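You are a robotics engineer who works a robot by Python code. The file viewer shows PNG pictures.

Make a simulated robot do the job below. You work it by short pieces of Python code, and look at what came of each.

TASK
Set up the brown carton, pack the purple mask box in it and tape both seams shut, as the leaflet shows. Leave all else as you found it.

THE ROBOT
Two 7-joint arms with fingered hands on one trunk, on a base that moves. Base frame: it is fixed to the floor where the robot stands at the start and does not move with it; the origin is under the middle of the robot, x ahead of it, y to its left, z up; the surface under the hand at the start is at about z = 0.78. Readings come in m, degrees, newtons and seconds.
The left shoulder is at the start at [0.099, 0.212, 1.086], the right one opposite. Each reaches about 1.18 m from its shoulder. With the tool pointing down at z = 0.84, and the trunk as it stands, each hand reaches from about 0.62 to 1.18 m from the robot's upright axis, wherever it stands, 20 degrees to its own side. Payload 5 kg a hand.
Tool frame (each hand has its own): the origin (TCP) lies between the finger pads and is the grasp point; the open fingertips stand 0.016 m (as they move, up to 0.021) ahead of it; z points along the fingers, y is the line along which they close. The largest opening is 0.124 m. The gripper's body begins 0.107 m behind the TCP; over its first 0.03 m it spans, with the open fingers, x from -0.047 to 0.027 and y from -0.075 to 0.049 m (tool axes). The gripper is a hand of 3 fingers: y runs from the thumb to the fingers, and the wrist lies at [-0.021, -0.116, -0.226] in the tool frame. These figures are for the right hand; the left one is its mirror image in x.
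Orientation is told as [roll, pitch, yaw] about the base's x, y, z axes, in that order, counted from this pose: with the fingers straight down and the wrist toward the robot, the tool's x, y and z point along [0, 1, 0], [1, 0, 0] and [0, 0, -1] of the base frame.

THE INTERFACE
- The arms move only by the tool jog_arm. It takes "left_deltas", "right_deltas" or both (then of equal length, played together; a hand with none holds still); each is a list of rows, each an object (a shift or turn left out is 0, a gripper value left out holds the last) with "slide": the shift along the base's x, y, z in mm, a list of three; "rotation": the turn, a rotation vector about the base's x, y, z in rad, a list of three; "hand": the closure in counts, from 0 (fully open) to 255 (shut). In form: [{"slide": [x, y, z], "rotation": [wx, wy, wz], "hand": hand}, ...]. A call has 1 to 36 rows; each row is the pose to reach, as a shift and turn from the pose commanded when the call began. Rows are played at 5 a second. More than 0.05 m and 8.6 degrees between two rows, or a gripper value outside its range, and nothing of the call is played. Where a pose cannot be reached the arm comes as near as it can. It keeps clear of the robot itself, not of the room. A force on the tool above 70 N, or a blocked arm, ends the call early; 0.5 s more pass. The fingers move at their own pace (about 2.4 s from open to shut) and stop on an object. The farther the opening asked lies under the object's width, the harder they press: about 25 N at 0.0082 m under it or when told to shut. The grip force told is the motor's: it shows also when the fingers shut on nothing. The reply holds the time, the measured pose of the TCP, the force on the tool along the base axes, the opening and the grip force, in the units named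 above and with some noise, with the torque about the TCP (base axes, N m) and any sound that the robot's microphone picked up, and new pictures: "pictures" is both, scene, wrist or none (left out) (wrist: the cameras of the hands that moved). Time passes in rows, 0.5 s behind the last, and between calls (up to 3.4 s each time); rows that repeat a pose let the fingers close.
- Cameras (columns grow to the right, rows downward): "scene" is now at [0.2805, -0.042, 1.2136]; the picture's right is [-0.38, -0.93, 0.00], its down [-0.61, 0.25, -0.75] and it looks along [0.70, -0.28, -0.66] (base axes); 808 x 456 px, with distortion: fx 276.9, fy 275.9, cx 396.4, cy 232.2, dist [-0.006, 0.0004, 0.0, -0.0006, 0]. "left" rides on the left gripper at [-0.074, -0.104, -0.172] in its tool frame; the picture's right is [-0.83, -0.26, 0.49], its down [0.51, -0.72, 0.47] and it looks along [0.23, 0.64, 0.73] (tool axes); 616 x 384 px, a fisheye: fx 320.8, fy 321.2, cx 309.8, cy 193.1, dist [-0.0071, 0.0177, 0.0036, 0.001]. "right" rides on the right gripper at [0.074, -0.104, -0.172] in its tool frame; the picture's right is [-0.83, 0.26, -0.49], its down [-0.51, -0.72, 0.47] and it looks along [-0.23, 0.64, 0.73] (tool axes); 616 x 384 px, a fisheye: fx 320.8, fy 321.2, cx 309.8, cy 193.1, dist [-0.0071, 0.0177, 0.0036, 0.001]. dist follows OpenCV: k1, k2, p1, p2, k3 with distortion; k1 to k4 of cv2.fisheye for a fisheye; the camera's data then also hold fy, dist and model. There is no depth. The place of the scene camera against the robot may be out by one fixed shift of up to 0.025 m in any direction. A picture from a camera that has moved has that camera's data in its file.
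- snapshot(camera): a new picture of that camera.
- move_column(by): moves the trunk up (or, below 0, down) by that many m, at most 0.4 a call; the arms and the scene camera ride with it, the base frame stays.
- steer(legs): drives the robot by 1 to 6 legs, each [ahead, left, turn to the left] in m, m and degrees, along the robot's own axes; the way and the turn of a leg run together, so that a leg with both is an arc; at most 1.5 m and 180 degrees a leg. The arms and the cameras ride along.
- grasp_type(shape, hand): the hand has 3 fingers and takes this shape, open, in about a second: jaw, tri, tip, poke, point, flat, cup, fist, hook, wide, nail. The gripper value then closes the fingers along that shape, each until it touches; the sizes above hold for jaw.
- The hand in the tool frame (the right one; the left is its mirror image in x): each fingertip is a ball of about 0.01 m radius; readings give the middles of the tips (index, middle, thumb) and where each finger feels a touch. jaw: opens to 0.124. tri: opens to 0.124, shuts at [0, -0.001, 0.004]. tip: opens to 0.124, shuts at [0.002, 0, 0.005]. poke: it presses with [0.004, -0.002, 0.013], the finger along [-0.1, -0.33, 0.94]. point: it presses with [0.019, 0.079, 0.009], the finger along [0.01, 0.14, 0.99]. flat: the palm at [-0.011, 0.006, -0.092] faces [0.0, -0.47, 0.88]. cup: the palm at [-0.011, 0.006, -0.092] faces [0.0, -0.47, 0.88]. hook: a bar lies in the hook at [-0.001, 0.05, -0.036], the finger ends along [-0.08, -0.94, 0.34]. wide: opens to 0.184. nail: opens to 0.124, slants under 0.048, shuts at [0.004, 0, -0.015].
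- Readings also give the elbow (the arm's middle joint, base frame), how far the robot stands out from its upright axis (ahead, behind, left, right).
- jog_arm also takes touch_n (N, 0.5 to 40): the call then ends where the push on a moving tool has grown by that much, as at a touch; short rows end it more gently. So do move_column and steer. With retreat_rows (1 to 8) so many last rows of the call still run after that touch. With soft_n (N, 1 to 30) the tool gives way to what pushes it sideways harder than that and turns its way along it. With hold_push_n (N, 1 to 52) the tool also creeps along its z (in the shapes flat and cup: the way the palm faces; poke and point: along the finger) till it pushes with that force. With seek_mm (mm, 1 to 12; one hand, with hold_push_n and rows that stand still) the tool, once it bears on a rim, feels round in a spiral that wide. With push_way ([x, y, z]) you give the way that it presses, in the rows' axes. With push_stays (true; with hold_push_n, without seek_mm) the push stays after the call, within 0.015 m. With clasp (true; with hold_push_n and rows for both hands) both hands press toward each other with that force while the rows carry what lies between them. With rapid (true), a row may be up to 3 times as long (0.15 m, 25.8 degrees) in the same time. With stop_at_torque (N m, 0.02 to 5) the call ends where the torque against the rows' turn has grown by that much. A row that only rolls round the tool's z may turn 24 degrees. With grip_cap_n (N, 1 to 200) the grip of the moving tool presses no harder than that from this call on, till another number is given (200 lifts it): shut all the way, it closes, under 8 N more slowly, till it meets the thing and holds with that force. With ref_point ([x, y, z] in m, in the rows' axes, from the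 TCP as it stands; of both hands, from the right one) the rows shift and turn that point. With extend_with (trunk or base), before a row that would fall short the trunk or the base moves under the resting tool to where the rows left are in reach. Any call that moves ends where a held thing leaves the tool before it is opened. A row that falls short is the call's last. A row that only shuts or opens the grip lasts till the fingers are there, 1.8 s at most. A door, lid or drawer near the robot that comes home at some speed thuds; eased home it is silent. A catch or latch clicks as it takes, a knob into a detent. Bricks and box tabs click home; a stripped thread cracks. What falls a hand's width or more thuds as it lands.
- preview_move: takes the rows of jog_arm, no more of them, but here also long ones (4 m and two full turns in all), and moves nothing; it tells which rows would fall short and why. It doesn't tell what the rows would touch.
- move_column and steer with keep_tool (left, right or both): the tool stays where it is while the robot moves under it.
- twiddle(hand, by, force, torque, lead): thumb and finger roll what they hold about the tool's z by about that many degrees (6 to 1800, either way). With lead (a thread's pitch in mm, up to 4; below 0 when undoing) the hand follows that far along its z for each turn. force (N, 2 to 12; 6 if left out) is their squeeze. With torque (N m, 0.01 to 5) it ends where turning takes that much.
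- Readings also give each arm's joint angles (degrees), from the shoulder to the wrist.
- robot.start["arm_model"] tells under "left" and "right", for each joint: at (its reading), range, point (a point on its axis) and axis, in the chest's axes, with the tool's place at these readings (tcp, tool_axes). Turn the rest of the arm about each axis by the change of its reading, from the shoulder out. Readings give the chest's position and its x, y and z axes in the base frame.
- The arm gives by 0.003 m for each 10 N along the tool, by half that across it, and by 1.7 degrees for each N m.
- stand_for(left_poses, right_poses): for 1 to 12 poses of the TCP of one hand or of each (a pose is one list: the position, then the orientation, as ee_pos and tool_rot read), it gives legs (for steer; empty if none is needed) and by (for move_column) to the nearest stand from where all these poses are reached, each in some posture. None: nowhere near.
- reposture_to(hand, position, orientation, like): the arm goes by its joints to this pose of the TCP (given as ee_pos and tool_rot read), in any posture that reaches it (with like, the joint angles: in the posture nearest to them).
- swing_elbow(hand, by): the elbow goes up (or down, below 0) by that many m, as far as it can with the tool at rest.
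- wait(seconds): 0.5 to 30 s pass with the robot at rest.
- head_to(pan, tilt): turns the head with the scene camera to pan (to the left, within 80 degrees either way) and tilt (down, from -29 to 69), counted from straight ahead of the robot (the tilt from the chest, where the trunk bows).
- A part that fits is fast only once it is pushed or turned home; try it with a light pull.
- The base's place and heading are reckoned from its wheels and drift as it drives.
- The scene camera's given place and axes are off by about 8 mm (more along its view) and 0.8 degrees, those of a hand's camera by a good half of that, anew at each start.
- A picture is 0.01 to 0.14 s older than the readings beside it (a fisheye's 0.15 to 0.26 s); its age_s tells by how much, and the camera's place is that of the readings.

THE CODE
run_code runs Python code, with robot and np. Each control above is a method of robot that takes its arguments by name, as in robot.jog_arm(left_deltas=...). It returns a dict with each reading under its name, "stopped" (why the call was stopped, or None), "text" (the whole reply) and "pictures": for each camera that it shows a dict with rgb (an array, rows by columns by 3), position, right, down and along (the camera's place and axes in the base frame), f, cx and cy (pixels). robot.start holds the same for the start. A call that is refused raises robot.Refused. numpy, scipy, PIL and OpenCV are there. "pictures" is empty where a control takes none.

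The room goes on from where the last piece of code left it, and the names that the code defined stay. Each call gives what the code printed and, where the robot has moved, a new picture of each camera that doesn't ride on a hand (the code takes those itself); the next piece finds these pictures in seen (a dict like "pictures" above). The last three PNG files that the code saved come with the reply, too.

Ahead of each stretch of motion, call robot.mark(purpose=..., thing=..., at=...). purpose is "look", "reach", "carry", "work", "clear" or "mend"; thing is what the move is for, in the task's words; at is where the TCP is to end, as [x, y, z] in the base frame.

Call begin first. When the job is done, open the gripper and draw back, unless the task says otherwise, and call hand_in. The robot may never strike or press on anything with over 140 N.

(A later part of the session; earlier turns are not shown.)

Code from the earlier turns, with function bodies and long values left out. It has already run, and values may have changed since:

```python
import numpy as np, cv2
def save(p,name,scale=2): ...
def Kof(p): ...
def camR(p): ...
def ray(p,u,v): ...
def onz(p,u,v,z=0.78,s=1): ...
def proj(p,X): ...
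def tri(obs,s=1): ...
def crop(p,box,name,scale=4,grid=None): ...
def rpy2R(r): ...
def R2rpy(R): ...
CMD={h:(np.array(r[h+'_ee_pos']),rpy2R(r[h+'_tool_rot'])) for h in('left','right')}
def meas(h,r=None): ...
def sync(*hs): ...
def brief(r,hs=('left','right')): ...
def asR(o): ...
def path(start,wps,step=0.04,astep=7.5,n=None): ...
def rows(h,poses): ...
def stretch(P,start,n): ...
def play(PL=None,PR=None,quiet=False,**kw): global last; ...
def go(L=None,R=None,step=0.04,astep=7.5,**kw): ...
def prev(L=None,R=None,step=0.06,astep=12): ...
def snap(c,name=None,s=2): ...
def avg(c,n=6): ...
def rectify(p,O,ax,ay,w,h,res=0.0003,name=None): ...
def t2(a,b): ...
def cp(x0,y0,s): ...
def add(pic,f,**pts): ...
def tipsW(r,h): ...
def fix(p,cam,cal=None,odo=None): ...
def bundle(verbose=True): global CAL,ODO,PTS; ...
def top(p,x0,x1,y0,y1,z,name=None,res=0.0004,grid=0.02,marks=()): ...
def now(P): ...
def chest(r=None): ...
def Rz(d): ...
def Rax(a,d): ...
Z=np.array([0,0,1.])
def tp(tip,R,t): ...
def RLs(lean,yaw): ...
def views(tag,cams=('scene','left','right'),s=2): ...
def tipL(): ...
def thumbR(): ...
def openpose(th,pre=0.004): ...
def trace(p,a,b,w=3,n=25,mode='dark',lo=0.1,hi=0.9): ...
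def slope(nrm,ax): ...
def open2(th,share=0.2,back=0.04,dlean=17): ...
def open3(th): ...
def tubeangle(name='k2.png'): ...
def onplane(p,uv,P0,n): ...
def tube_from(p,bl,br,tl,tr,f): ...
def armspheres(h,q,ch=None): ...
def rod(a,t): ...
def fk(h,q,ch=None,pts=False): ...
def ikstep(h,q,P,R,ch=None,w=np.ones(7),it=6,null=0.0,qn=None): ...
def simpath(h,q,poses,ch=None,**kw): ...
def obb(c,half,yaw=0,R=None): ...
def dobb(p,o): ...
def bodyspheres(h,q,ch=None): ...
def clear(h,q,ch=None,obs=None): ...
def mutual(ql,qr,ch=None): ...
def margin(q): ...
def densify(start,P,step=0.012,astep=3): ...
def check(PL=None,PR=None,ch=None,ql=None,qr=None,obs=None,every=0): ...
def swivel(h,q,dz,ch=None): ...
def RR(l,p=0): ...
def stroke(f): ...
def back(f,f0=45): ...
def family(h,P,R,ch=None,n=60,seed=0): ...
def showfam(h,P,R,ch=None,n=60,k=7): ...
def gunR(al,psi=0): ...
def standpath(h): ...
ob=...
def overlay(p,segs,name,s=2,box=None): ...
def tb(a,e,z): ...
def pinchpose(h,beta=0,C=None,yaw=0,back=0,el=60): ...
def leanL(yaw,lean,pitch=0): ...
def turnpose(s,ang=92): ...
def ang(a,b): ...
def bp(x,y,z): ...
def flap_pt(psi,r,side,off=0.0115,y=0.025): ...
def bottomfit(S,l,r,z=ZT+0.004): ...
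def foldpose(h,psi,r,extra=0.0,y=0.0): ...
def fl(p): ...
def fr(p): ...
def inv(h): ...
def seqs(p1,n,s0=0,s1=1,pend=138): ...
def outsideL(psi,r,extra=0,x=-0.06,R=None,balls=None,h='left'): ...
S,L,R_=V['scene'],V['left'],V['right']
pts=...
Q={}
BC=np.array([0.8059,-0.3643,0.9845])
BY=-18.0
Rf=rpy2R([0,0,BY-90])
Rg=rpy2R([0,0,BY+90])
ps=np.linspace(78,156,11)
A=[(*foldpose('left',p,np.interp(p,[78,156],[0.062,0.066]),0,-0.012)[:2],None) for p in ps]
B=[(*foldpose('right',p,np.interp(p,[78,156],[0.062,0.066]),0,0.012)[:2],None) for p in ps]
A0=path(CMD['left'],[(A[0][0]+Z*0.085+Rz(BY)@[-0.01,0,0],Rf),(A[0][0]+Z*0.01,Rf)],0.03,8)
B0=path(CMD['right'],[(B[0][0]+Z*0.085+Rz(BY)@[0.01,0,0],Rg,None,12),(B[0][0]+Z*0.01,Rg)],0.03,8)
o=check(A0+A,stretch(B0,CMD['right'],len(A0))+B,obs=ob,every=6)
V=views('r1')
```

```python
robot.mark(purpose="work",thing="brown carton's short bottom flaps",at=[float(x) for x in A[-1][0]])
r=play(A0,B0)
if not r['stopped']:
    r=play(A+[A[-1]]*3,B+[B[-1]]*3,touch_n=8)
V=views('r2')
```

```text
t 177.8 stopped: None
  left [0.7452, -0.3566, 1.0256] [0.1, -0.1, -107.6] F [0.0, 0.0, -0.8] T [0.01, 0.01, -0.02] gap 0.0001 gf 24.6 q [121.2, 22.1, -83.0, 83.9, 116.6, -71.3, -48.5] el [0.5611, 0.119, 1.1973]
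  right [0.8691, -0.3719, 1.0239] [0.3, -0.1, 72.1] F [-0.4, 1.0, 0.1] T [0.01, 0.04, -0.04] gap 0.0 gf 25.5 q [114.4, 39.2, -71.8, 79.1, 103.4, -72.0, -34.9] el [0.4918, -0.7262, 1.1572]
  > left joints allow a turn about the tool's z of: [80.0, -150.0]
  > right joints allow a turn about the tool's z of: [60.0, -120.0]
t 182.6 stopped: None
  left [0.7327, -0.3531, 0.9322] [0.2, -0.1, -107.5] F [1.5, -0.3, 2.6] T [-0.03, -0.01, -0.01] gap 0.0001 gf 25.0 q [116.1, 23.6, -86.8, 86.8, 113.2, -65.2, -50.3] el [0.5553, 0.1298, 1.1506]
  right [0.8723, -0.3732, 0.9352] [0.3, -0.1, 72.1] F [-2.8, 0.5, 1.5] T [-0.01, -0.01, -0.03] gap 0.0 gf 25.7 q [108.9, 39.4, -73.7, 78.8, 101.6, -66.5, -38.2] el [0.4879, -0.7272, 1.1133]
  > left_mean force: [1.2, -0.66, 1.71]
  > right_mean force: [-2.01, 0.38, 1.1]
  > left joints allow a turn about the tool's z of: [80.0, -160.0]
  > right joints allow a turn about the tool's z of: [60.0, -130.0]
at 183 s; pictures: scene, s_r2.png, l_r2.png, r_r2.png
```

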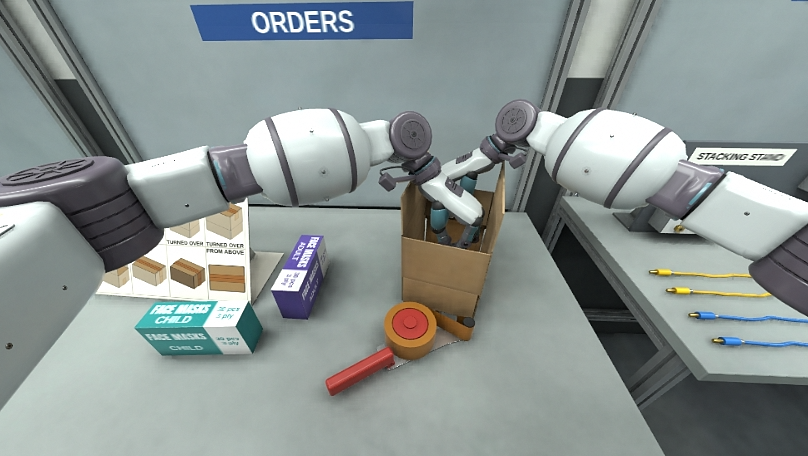

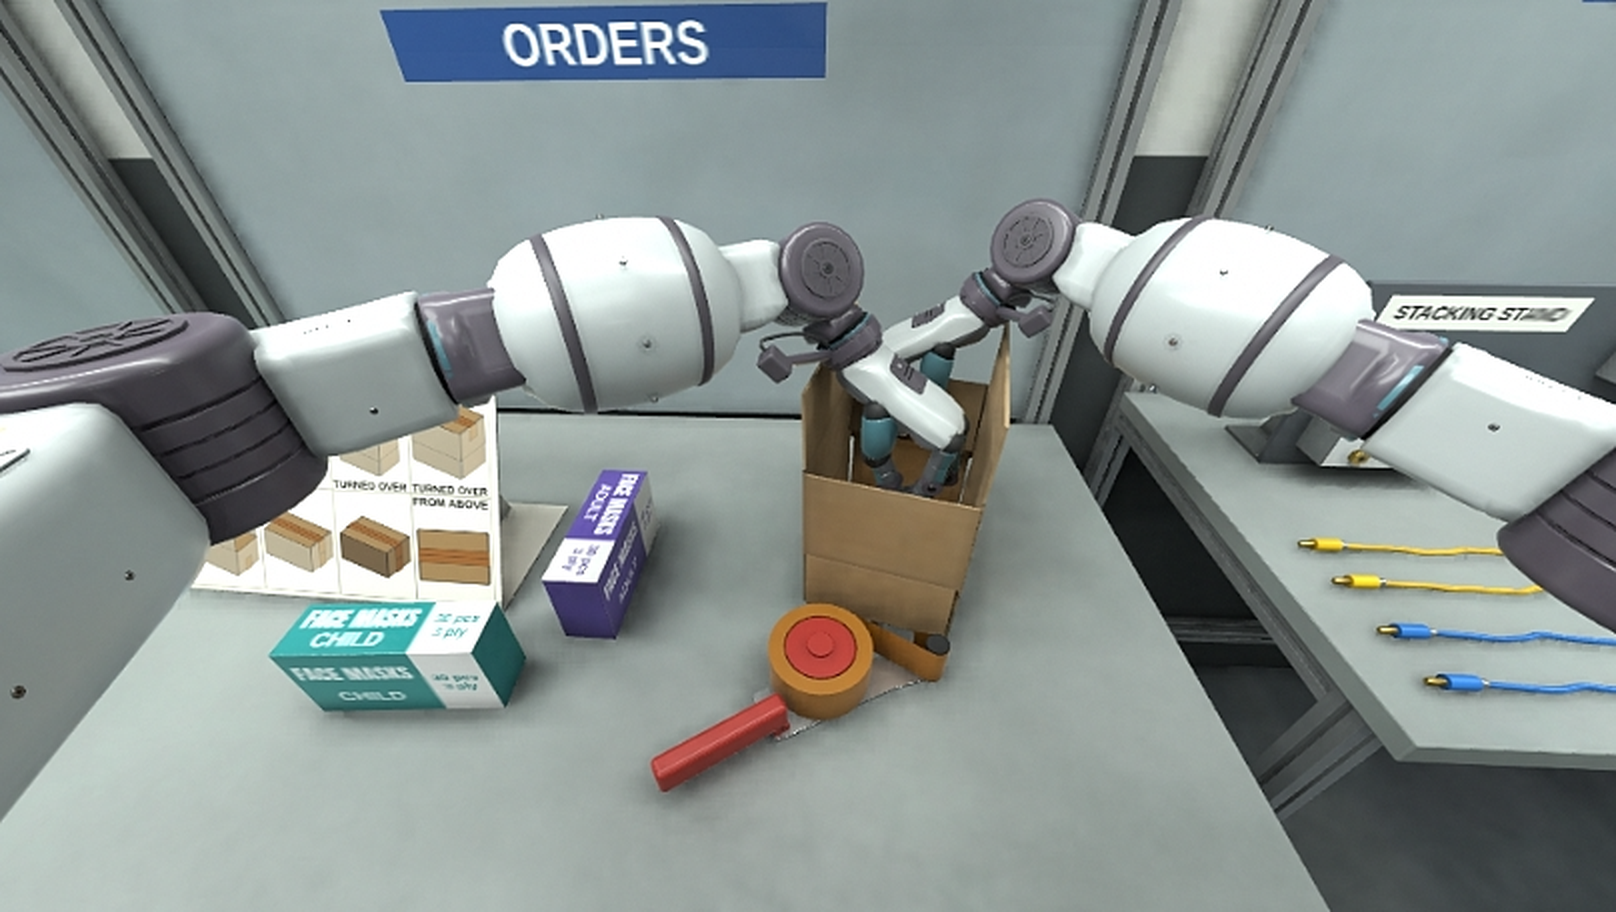

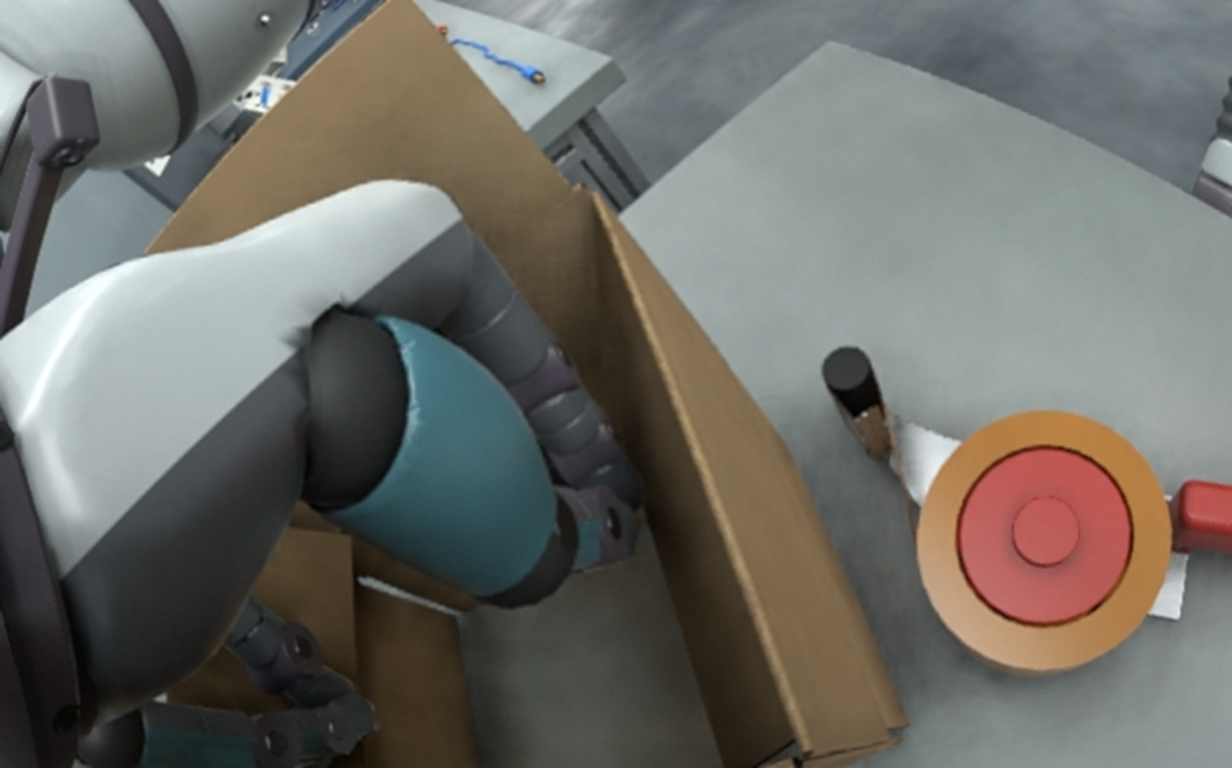

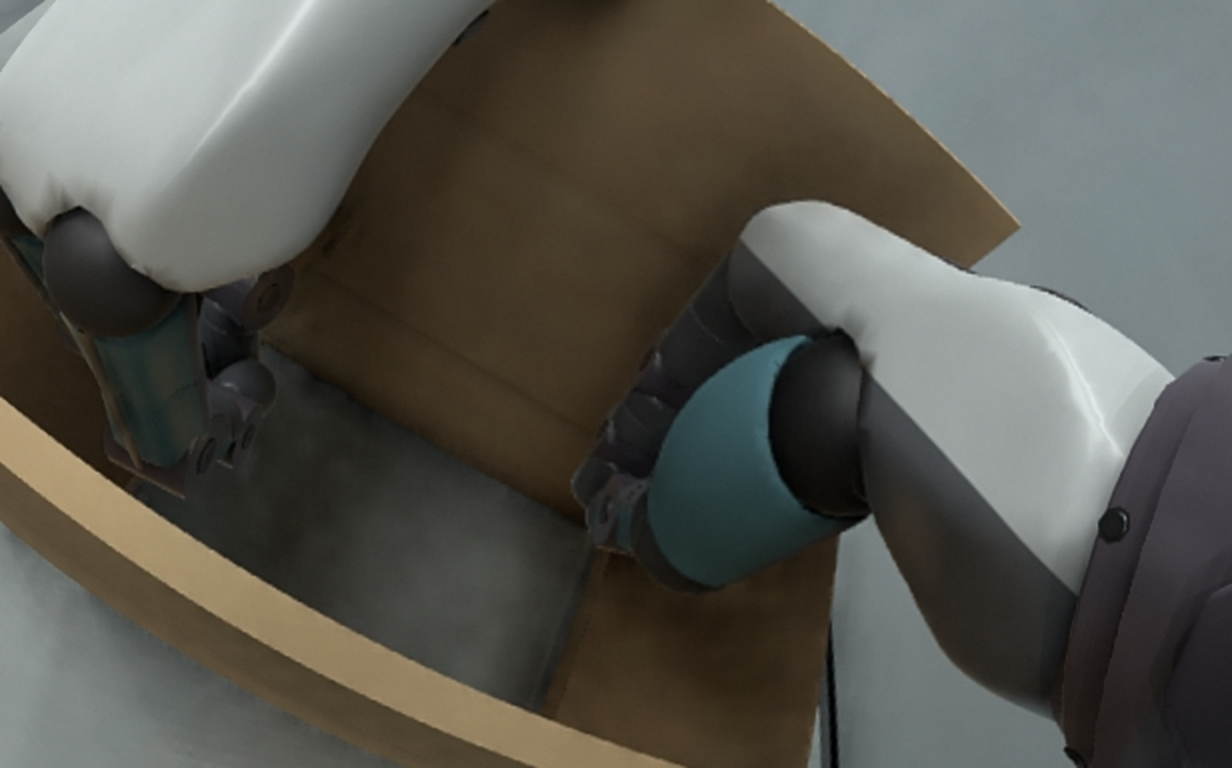

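```python
RLf=rpy2R([0,0,-108])
pl=bp(-0.07,0,0); pl[2]=1.108
PL=[A[i] for i in (8,6,4,2,0)]+path(A[0][:2],[(pl,RLf)],0.035)
pr1=bp(0.06,0,0); pr1[2]=1.115; pr2=bp(0.04,-0.10,0); pr2[2]=1.125; pr3=bp(-0.03,-0.19,0); pr3[2]=1.11
PR=[B[i] for i in (8,6,4,2,0)]+path(B[0][:2],[(pr1,None),(pr2,[0,0,66]),(pr3,[0,0,55])],0.04)
PL=PL+[PL[-1]]*(len(PR)-len(PL))
print(len(PL),len(PR))
o=check(PL,PR,obs=ob)
robot.mark(purpose="clear",thing="brown carton's short bottom flaps",at=[float(x) for x in pl])
r=play(PL,PR)
V=views('r3')
```

```text
14 14
left n 14 err 0.0000@0 clear 0.175 f21-leaf@0 margin (39, 6) @ 7 qend [127.  23. -81.  83. 121. -76. -47.] elbow [0.56 0.12 1.24]
right n 14 err 0.0000@8 clear 0.225 wr1-wall@4 margin (37, 6) @ 7 qend [118.  67. -69. 105. 104. -73. -16.] elbow [ 0.32 -0.88  1.19]
mutual 0.038 palm1 palm1
t 186.5 stopped: None
  left [0.7387, -0.3446, 1.1073] [0.2, -0.1, -107.6] F [-0.2, -0.8, -0.3] T [0.0, -0.05, 0.03] gap 0.0001 gf 24.8 q [126.8, 22.7, -80.7, 83.3, 120.6, -75.9, -46.5] el [0.5591, 0.1225, 1.2361]
  right [0.7155, -0.5367, 1.1102] [0.3, -0.2, 54.7] F [-0.1, -0.2, -0.5] T [-0.01, 0.03, 0.02] gap 0.0 gf 25.2 q [118.2, 66.7, -68.0, 105.2, 104.4, -73.3, -15.6] el [0.3237, -0.8783, 1.1873]
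  > left joints allow a turn about the tool's z of: [120.0, -240.0]
  > right joints allow a turn about the tool's z of: [190.0, -150.0]
at 187 s; pictures: scene, s_r3.png, l_r3.png, r_r3.png
```

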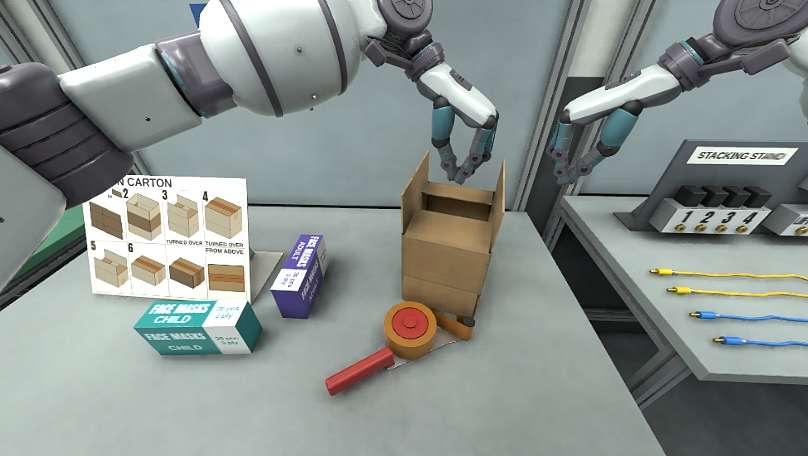

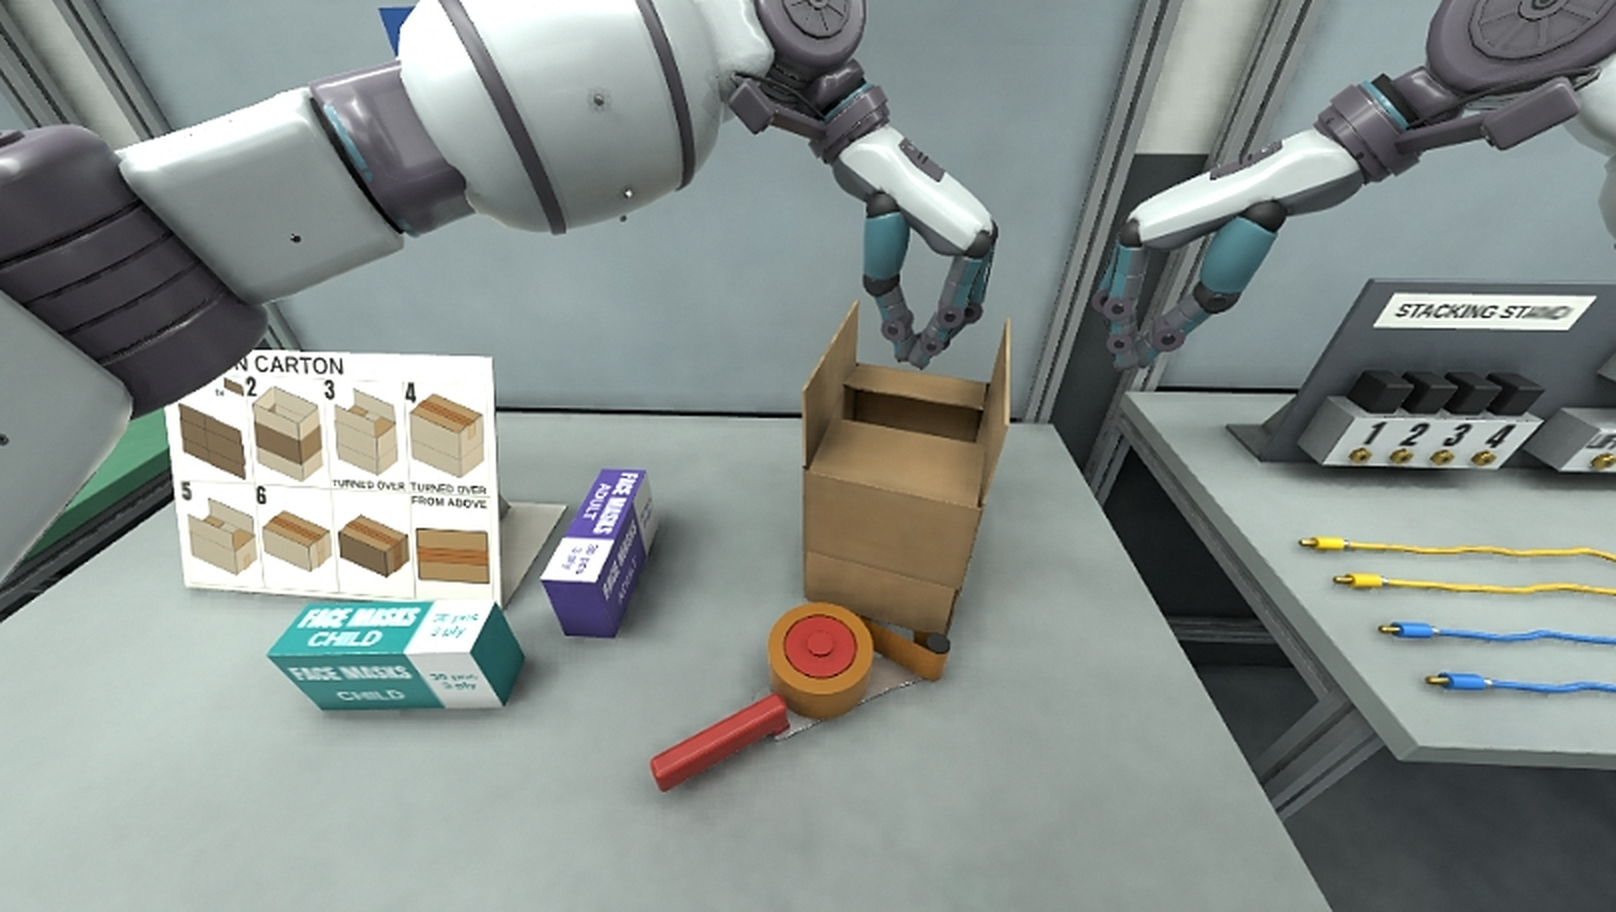

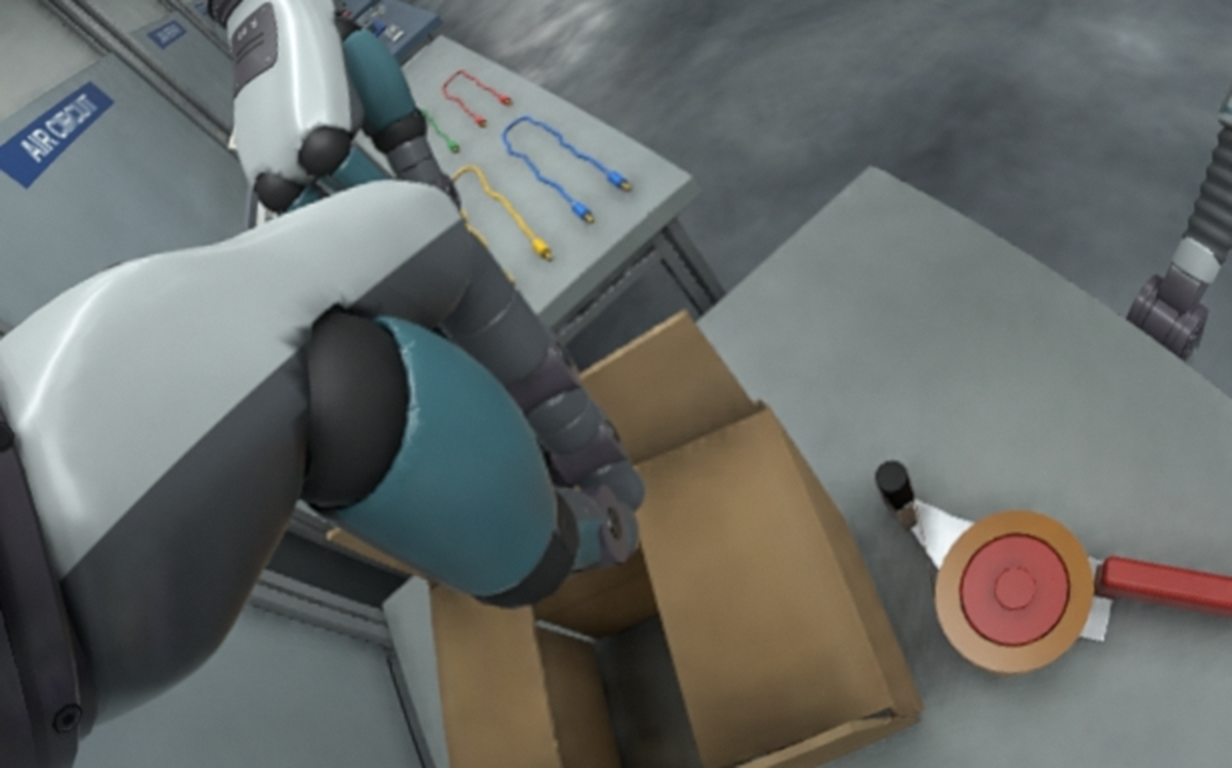

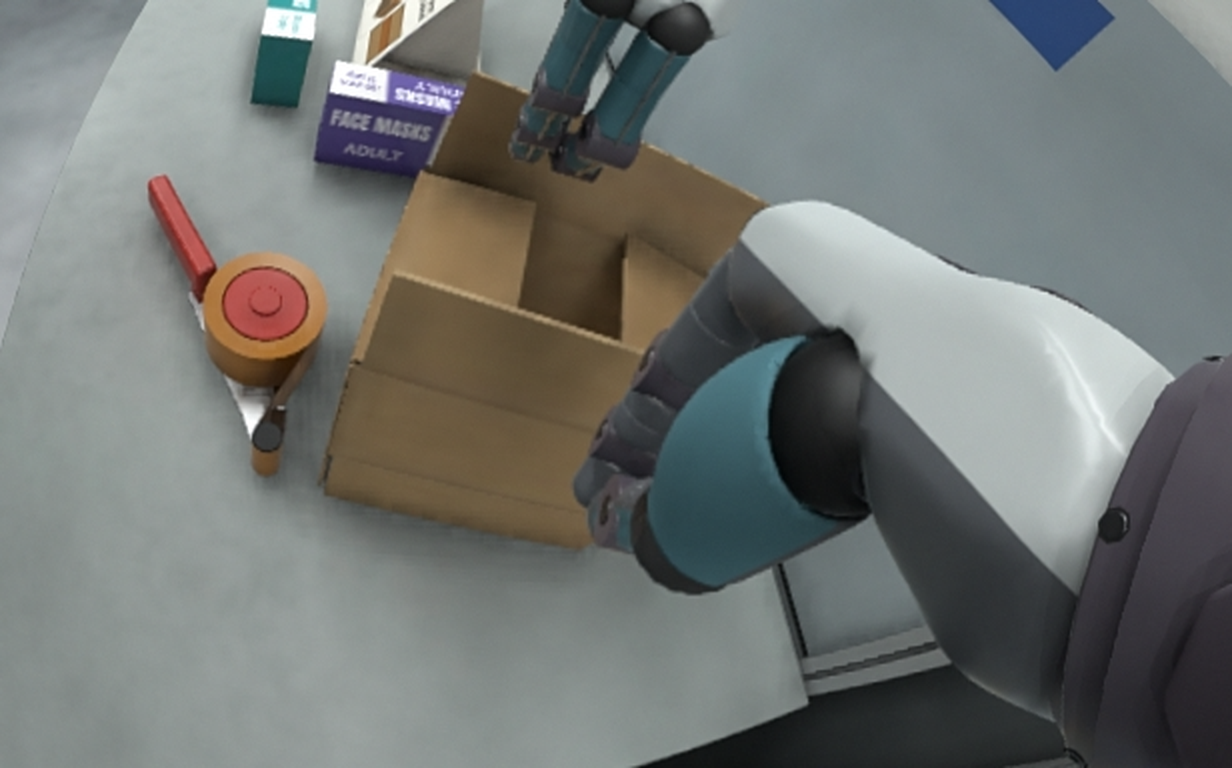

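```python
S,L_,R_=V['scene'],V['left'],V['right']
def tb(p): return Rz(BY).T@(np.array(p)-BC)
for nm,obs_ in dict(NLtop=[(S,803,389),(R_,473,72)],NRtop=[(S,1010,422),(R_,395,274),(L_,686,311)],
   nearShortL=[(S,839,421),(R_,535,202)],farShortL=[(S,844,384),(R_,627,236)],FRtop=[(S,1010,318),(L_,328,535)],
   NRh=[(S,981,506),(R_,351,362),(L_,762,401)],NLh=[(S,806,470),(R_,421,171),(L_,893,711)]).items():
    o=tri(obs_,2); p=o[0] if isinstance(o,tuple) else o
    print(nm,o,tb(p).round(4))
```

```text
NLtop (array([ 0.7282, -0.244 ,  1.0739]), [0.0003, 0.0003]) [-0.1111  0.0904  0.0894]
NRtop (array([ 0.6661, -0.413 ,  1.0749]), [0.0011, 0.0005, 0.0009]) [-0.1179 -0.0895  0.0904]
nearShortL (array([ 0.7951, -0.2838,  0.9994]), [0.0035, 0.0035]) [-0.0352  0.0732  0.0149]
farShortL (array([ 0.8751, -0.2978,  0.9964]), [0.0004, 0.0004]) [0.0453 0.0847 0.0119]
FRtop (array([ 0.8851, -0.4845,  1.0742]), [0.0003, 0.0003]) [ 0.1125 -0.0898  0.0897]
NRh (array([ 0.6617, -0.4069,  0.988 ]), [0.0015, 0.0005, 0.0017]) [-0.1239 -0.0851  0.0035]
NLh (array([ 0.721 , -0.2481,  0.9856]), [0.0011, 0.0004, 0.0012]) [-0.1167  0.0843  0.0011]
at 187 s; pictures: none, as the robot has not moved
```

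```python
Sa=fix(avg('scene'),'scene'); La=fix(avg('left'),'left'); Ra_=fix(avg('right'),'right')
crop(Sa,(390,140,520,270),'c1.png',8,10); crop(Ra_,(160,20,400,200),'c2.png',5,10); crop(La,(200,140,480,384),'c3.png',4,10)
```

```text
at 187 s; pictures: c1.png, c2.png, c3.png
```

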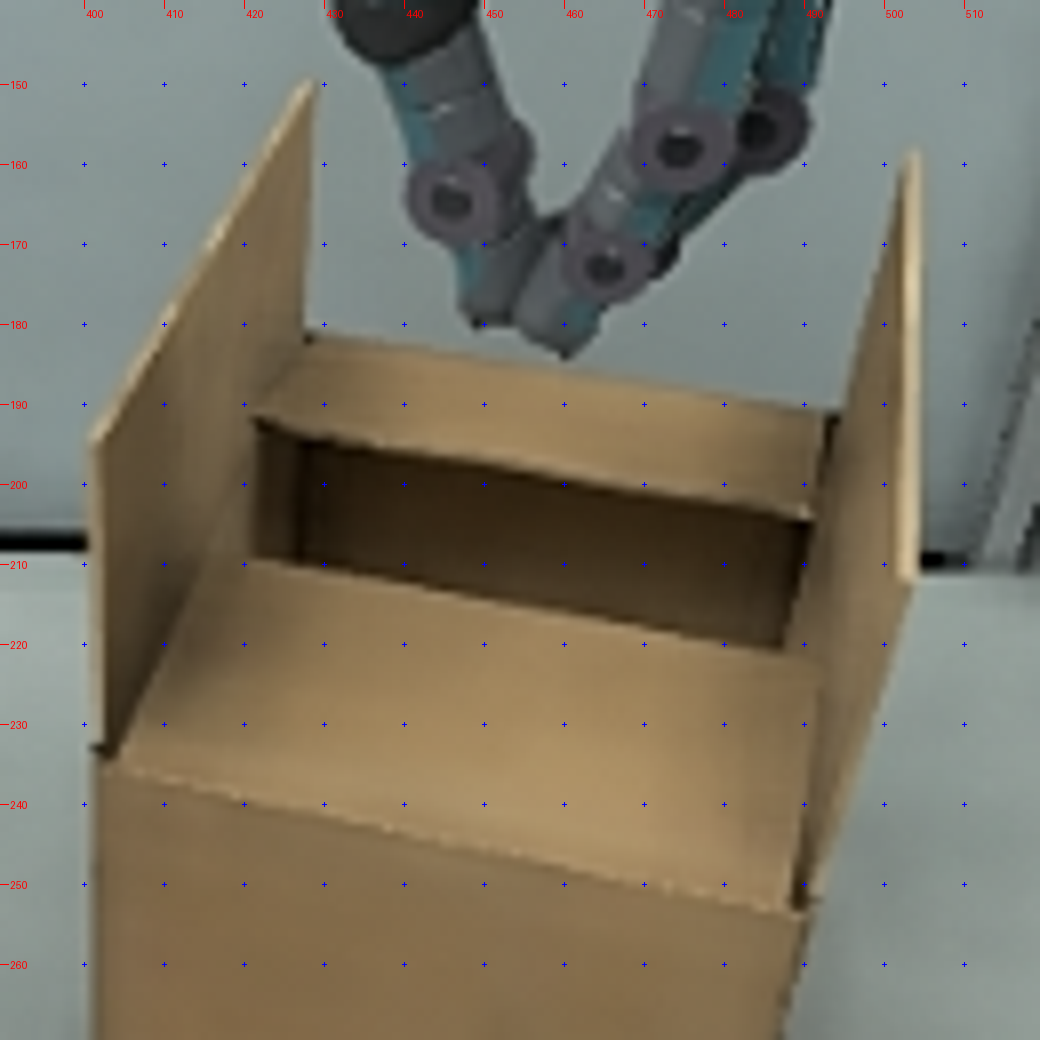

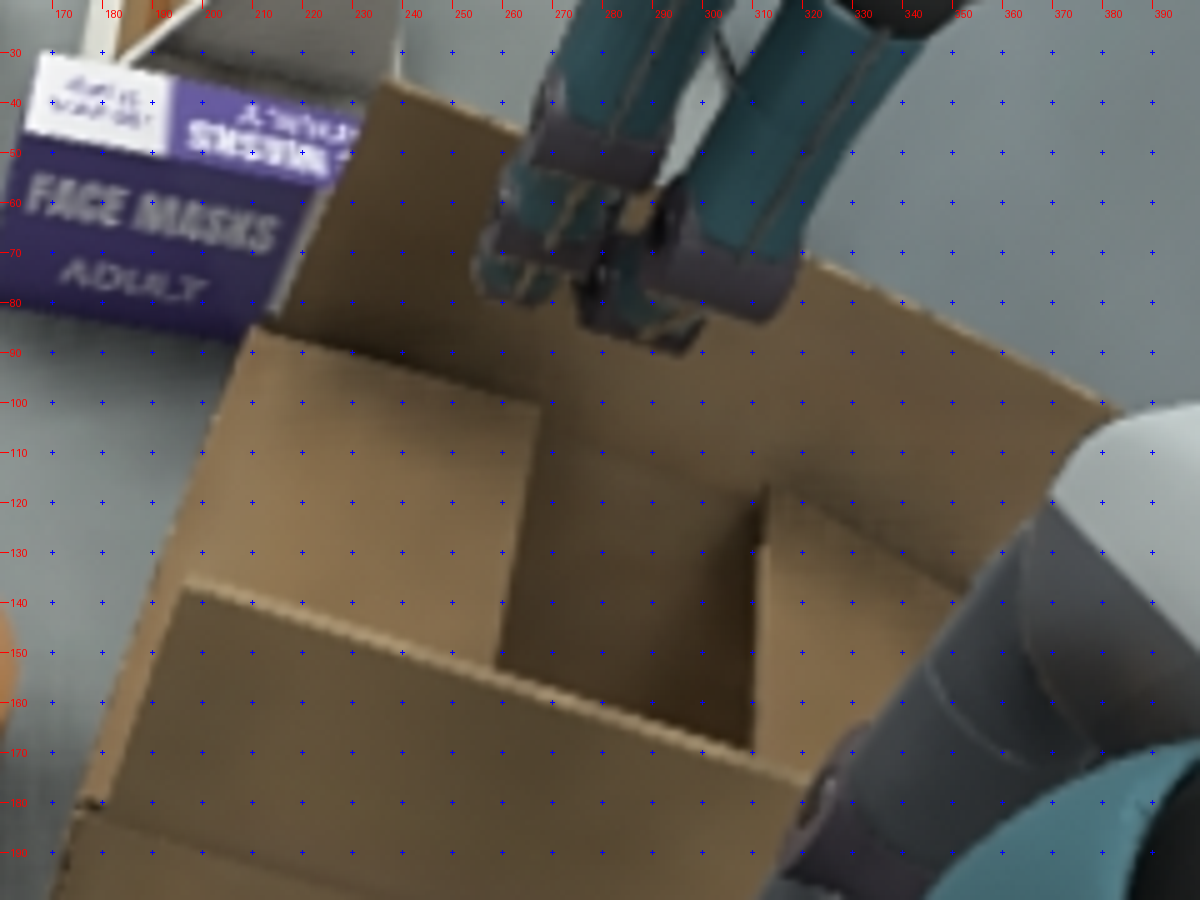

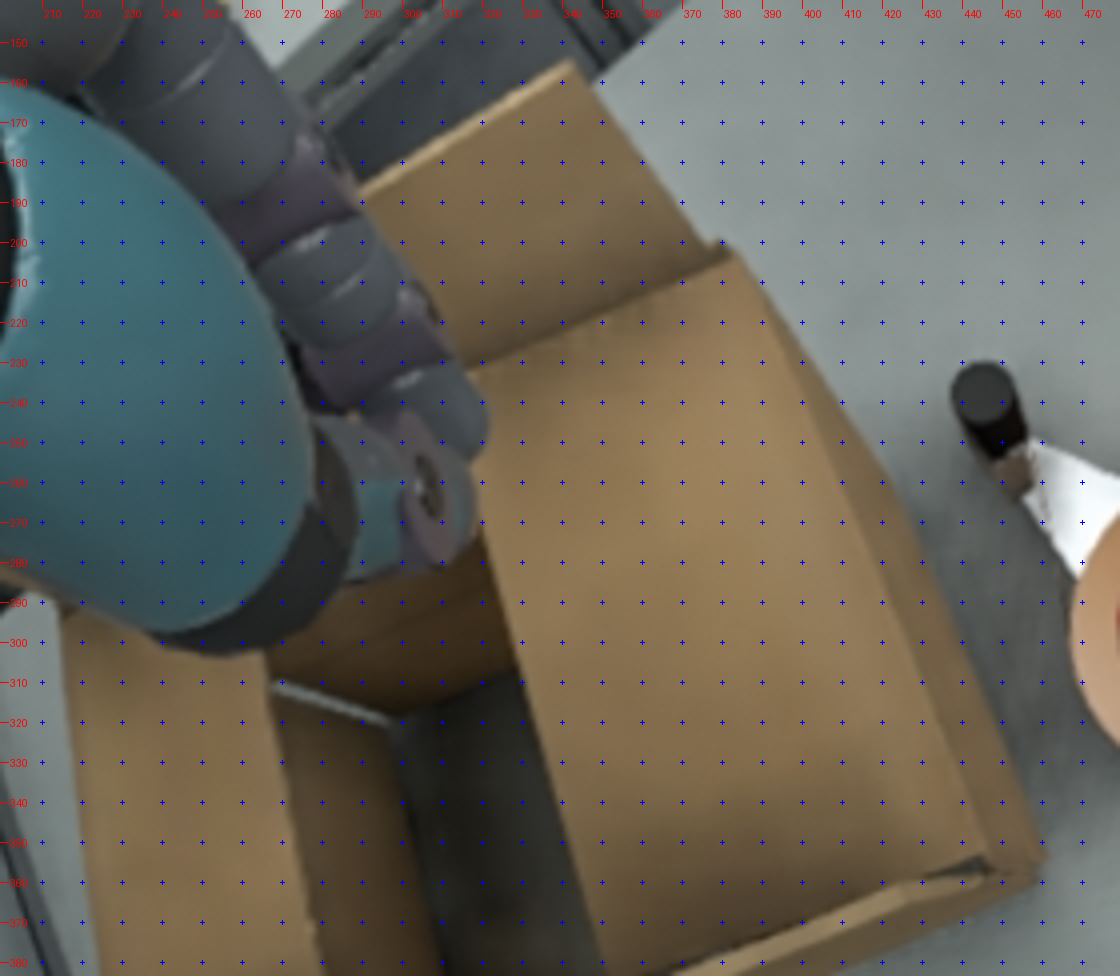

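```python
robot.mark(purpose="reach",thing="brown carton's long bottom flaps",at=[float(x) for x in bp(-0.07,0,0.06)])
last=robot.grasp_type(shape='wide',hand='left'); brief(last,('left',)); print(last['left_fingertips'])
print([tb(t).round(4) for t in tipsW(last,'left')])
V=views('r4')
```

```text
t 187.4 stopped: None
  left [0.7386, -0.3443, 1.1074] [0.2, -0.1, -107.6] F [-0.2, -0.6, 0.2] T [0.0, 0.02, 0.0] gap 0.1736 gf 0.1 q [126.8, 22.7, -80.7, 83.3, 120.6, -75.9, -46.5] el [0.5591, 0.1225, 1.2361]
[[-0.009, 0.0988, -0.0168], [0.0162, 0.096, -0.0139], [0.0022, -0.0974, -0.0131]]
[array([-0.0786, -0.1006,  0.1398]), array([-0.0534, -0.0976,  0.137 ]), array([-0.0687,  0.0957,  0.1358])]
at 188 s; pictures: scene, s_r4.png, l_r4.png, r_r4.png
```

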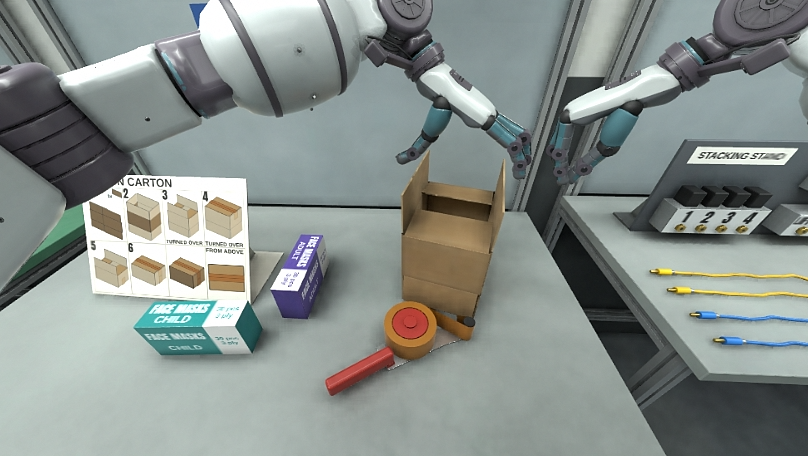

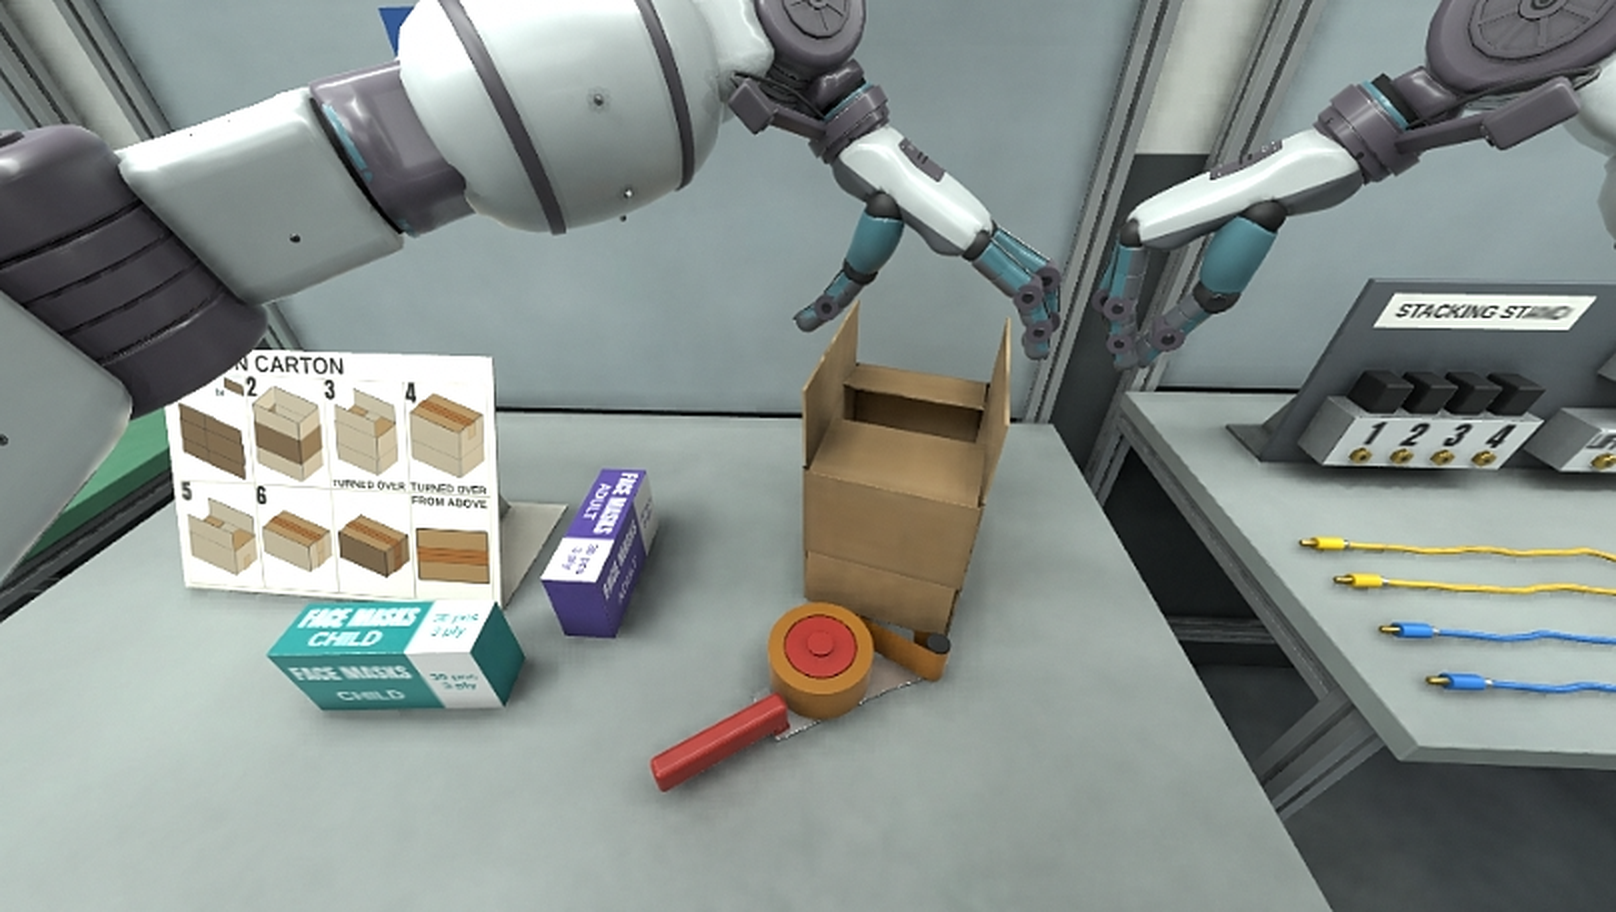

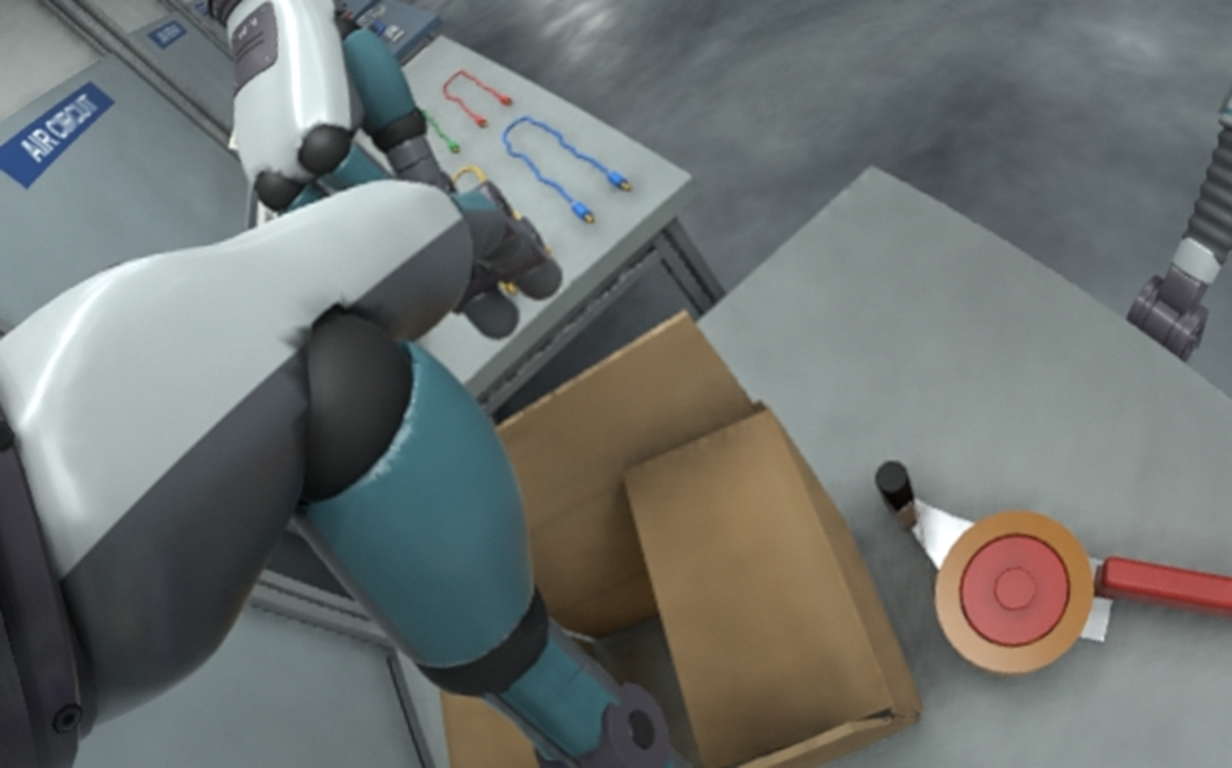

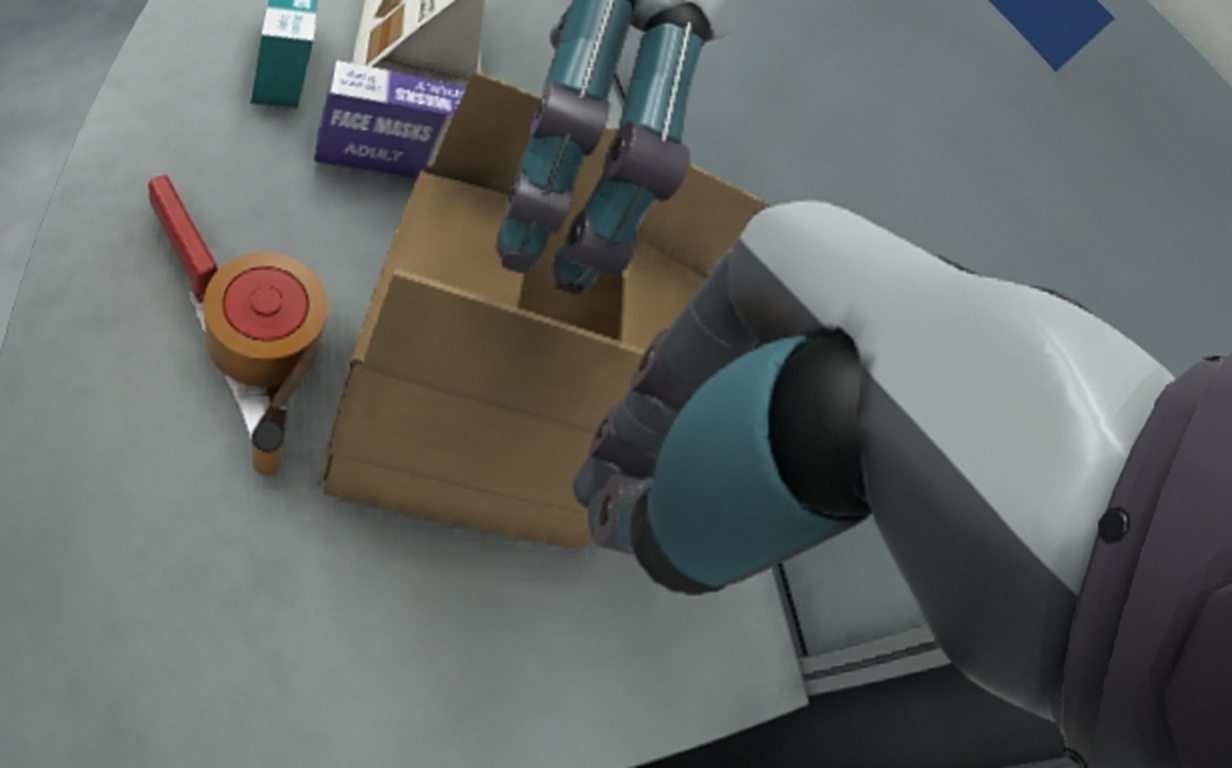

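```python
r=robot.snapshot(camera='left'); print(r.keys()); print(r['text'][:1500])
c1=cp(390,140,8); c2=cp(160,20,5); c3=cp(200,140,4)
for nm,o in dict(NLtop=[(Sa,*c1(97,440)),(Ra_,*c2(387,78))],NRtop=[(Sa,*c1(908,578)),(Ra_,*c2(188,582)),(La,*c3(570,63))]).items():
    p,e=tri(o); print(nm,tb(p).round(4),e)
```

```text
dict_keys(['stopped', 'text', 'taken', 'pictures'])
taken
NLtop [-0.111   0.09    0.0899] [0.0006, 0.0006]
NRtop [-0.1181 -0.0883  0.0897] [0.001, 0.0005, 0.001]
at 188 s; pictures: none, as the robot has not moved
```

```python
gz=lambda gap: np.interp(gap,[0,0.06,0.124,0.15,0.1736,0.184],[0.0045,0.010,0.003,-0.004,-0.0135,-0.0185])
def wpose(Y,Zt,x=-0.075,y=0.001):
    gap=2*Y-0.02; return (bp(x,y,Zt+gz(gap)),RLf,int(round(255*(1-gap/0.184))))
P=path(CMD['left'],[(wpose(0.102,0.105)[0],RLf),(wpose(0.102,0.0925)[0],RLf,None,3)],0.02)
r=play(P+[P[-1]]*2,None,touch_n=4); print(r['left_fingertips'],[tb(t).round(4) for t in tipsW(last,'left')]); print([k for k in r if 'left' in k])
V=views('r5')
```

```text
t 191.0 stopped: None
  left [0.7345, -0.3392, 1.0584] [0.2, 0.0, -107.6] F [0.0, 0.4, 1.1] T [0.02, 0.02, -0.02] gap 0.1836 gf 0.0 q [123.2, 24.0, -82.0, 85.9, 118.0, -72.9, -47.2] el [0.5554, 0.1317, 1.2117]
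  > left_mean force: [0.45, -0.07, 0.46]
  > left_touch: [-, -, [-0.0001, -0.0902, -0.0156]]
  > right_mean force: [0.16, 0.02, 0.16]
  > left joints allow a turn about the tool's z of: [120.0, -230.0]
[[-0.0089, 0.1007, -0.0186], [0.0158, 0.1022, -0.0178], [-0.0005, -0.1035, -0.02]] [array([-0.0839, -0.099 ,  0.0925]), array([-0.0592, -0.1003,  0.0918]), array([-0.077 ,  0.1053,  0.0939])]
['left_ee_pos', 'left_tool_rot', 'left_ft_force', 'left_mean force', 'left_ft_torque', 'left_finger_gap', 'left_gripper_force', 'left_shape', 'left_fingertips', 'left_touch', 'left_joint angles', 'left_elbow', "left joints allow a turn about the tool's z of", 'trunk travel left (down, up)']
at 191 s; pictures: scene, s_r5.png, l_r5.png, r_r5.png
```

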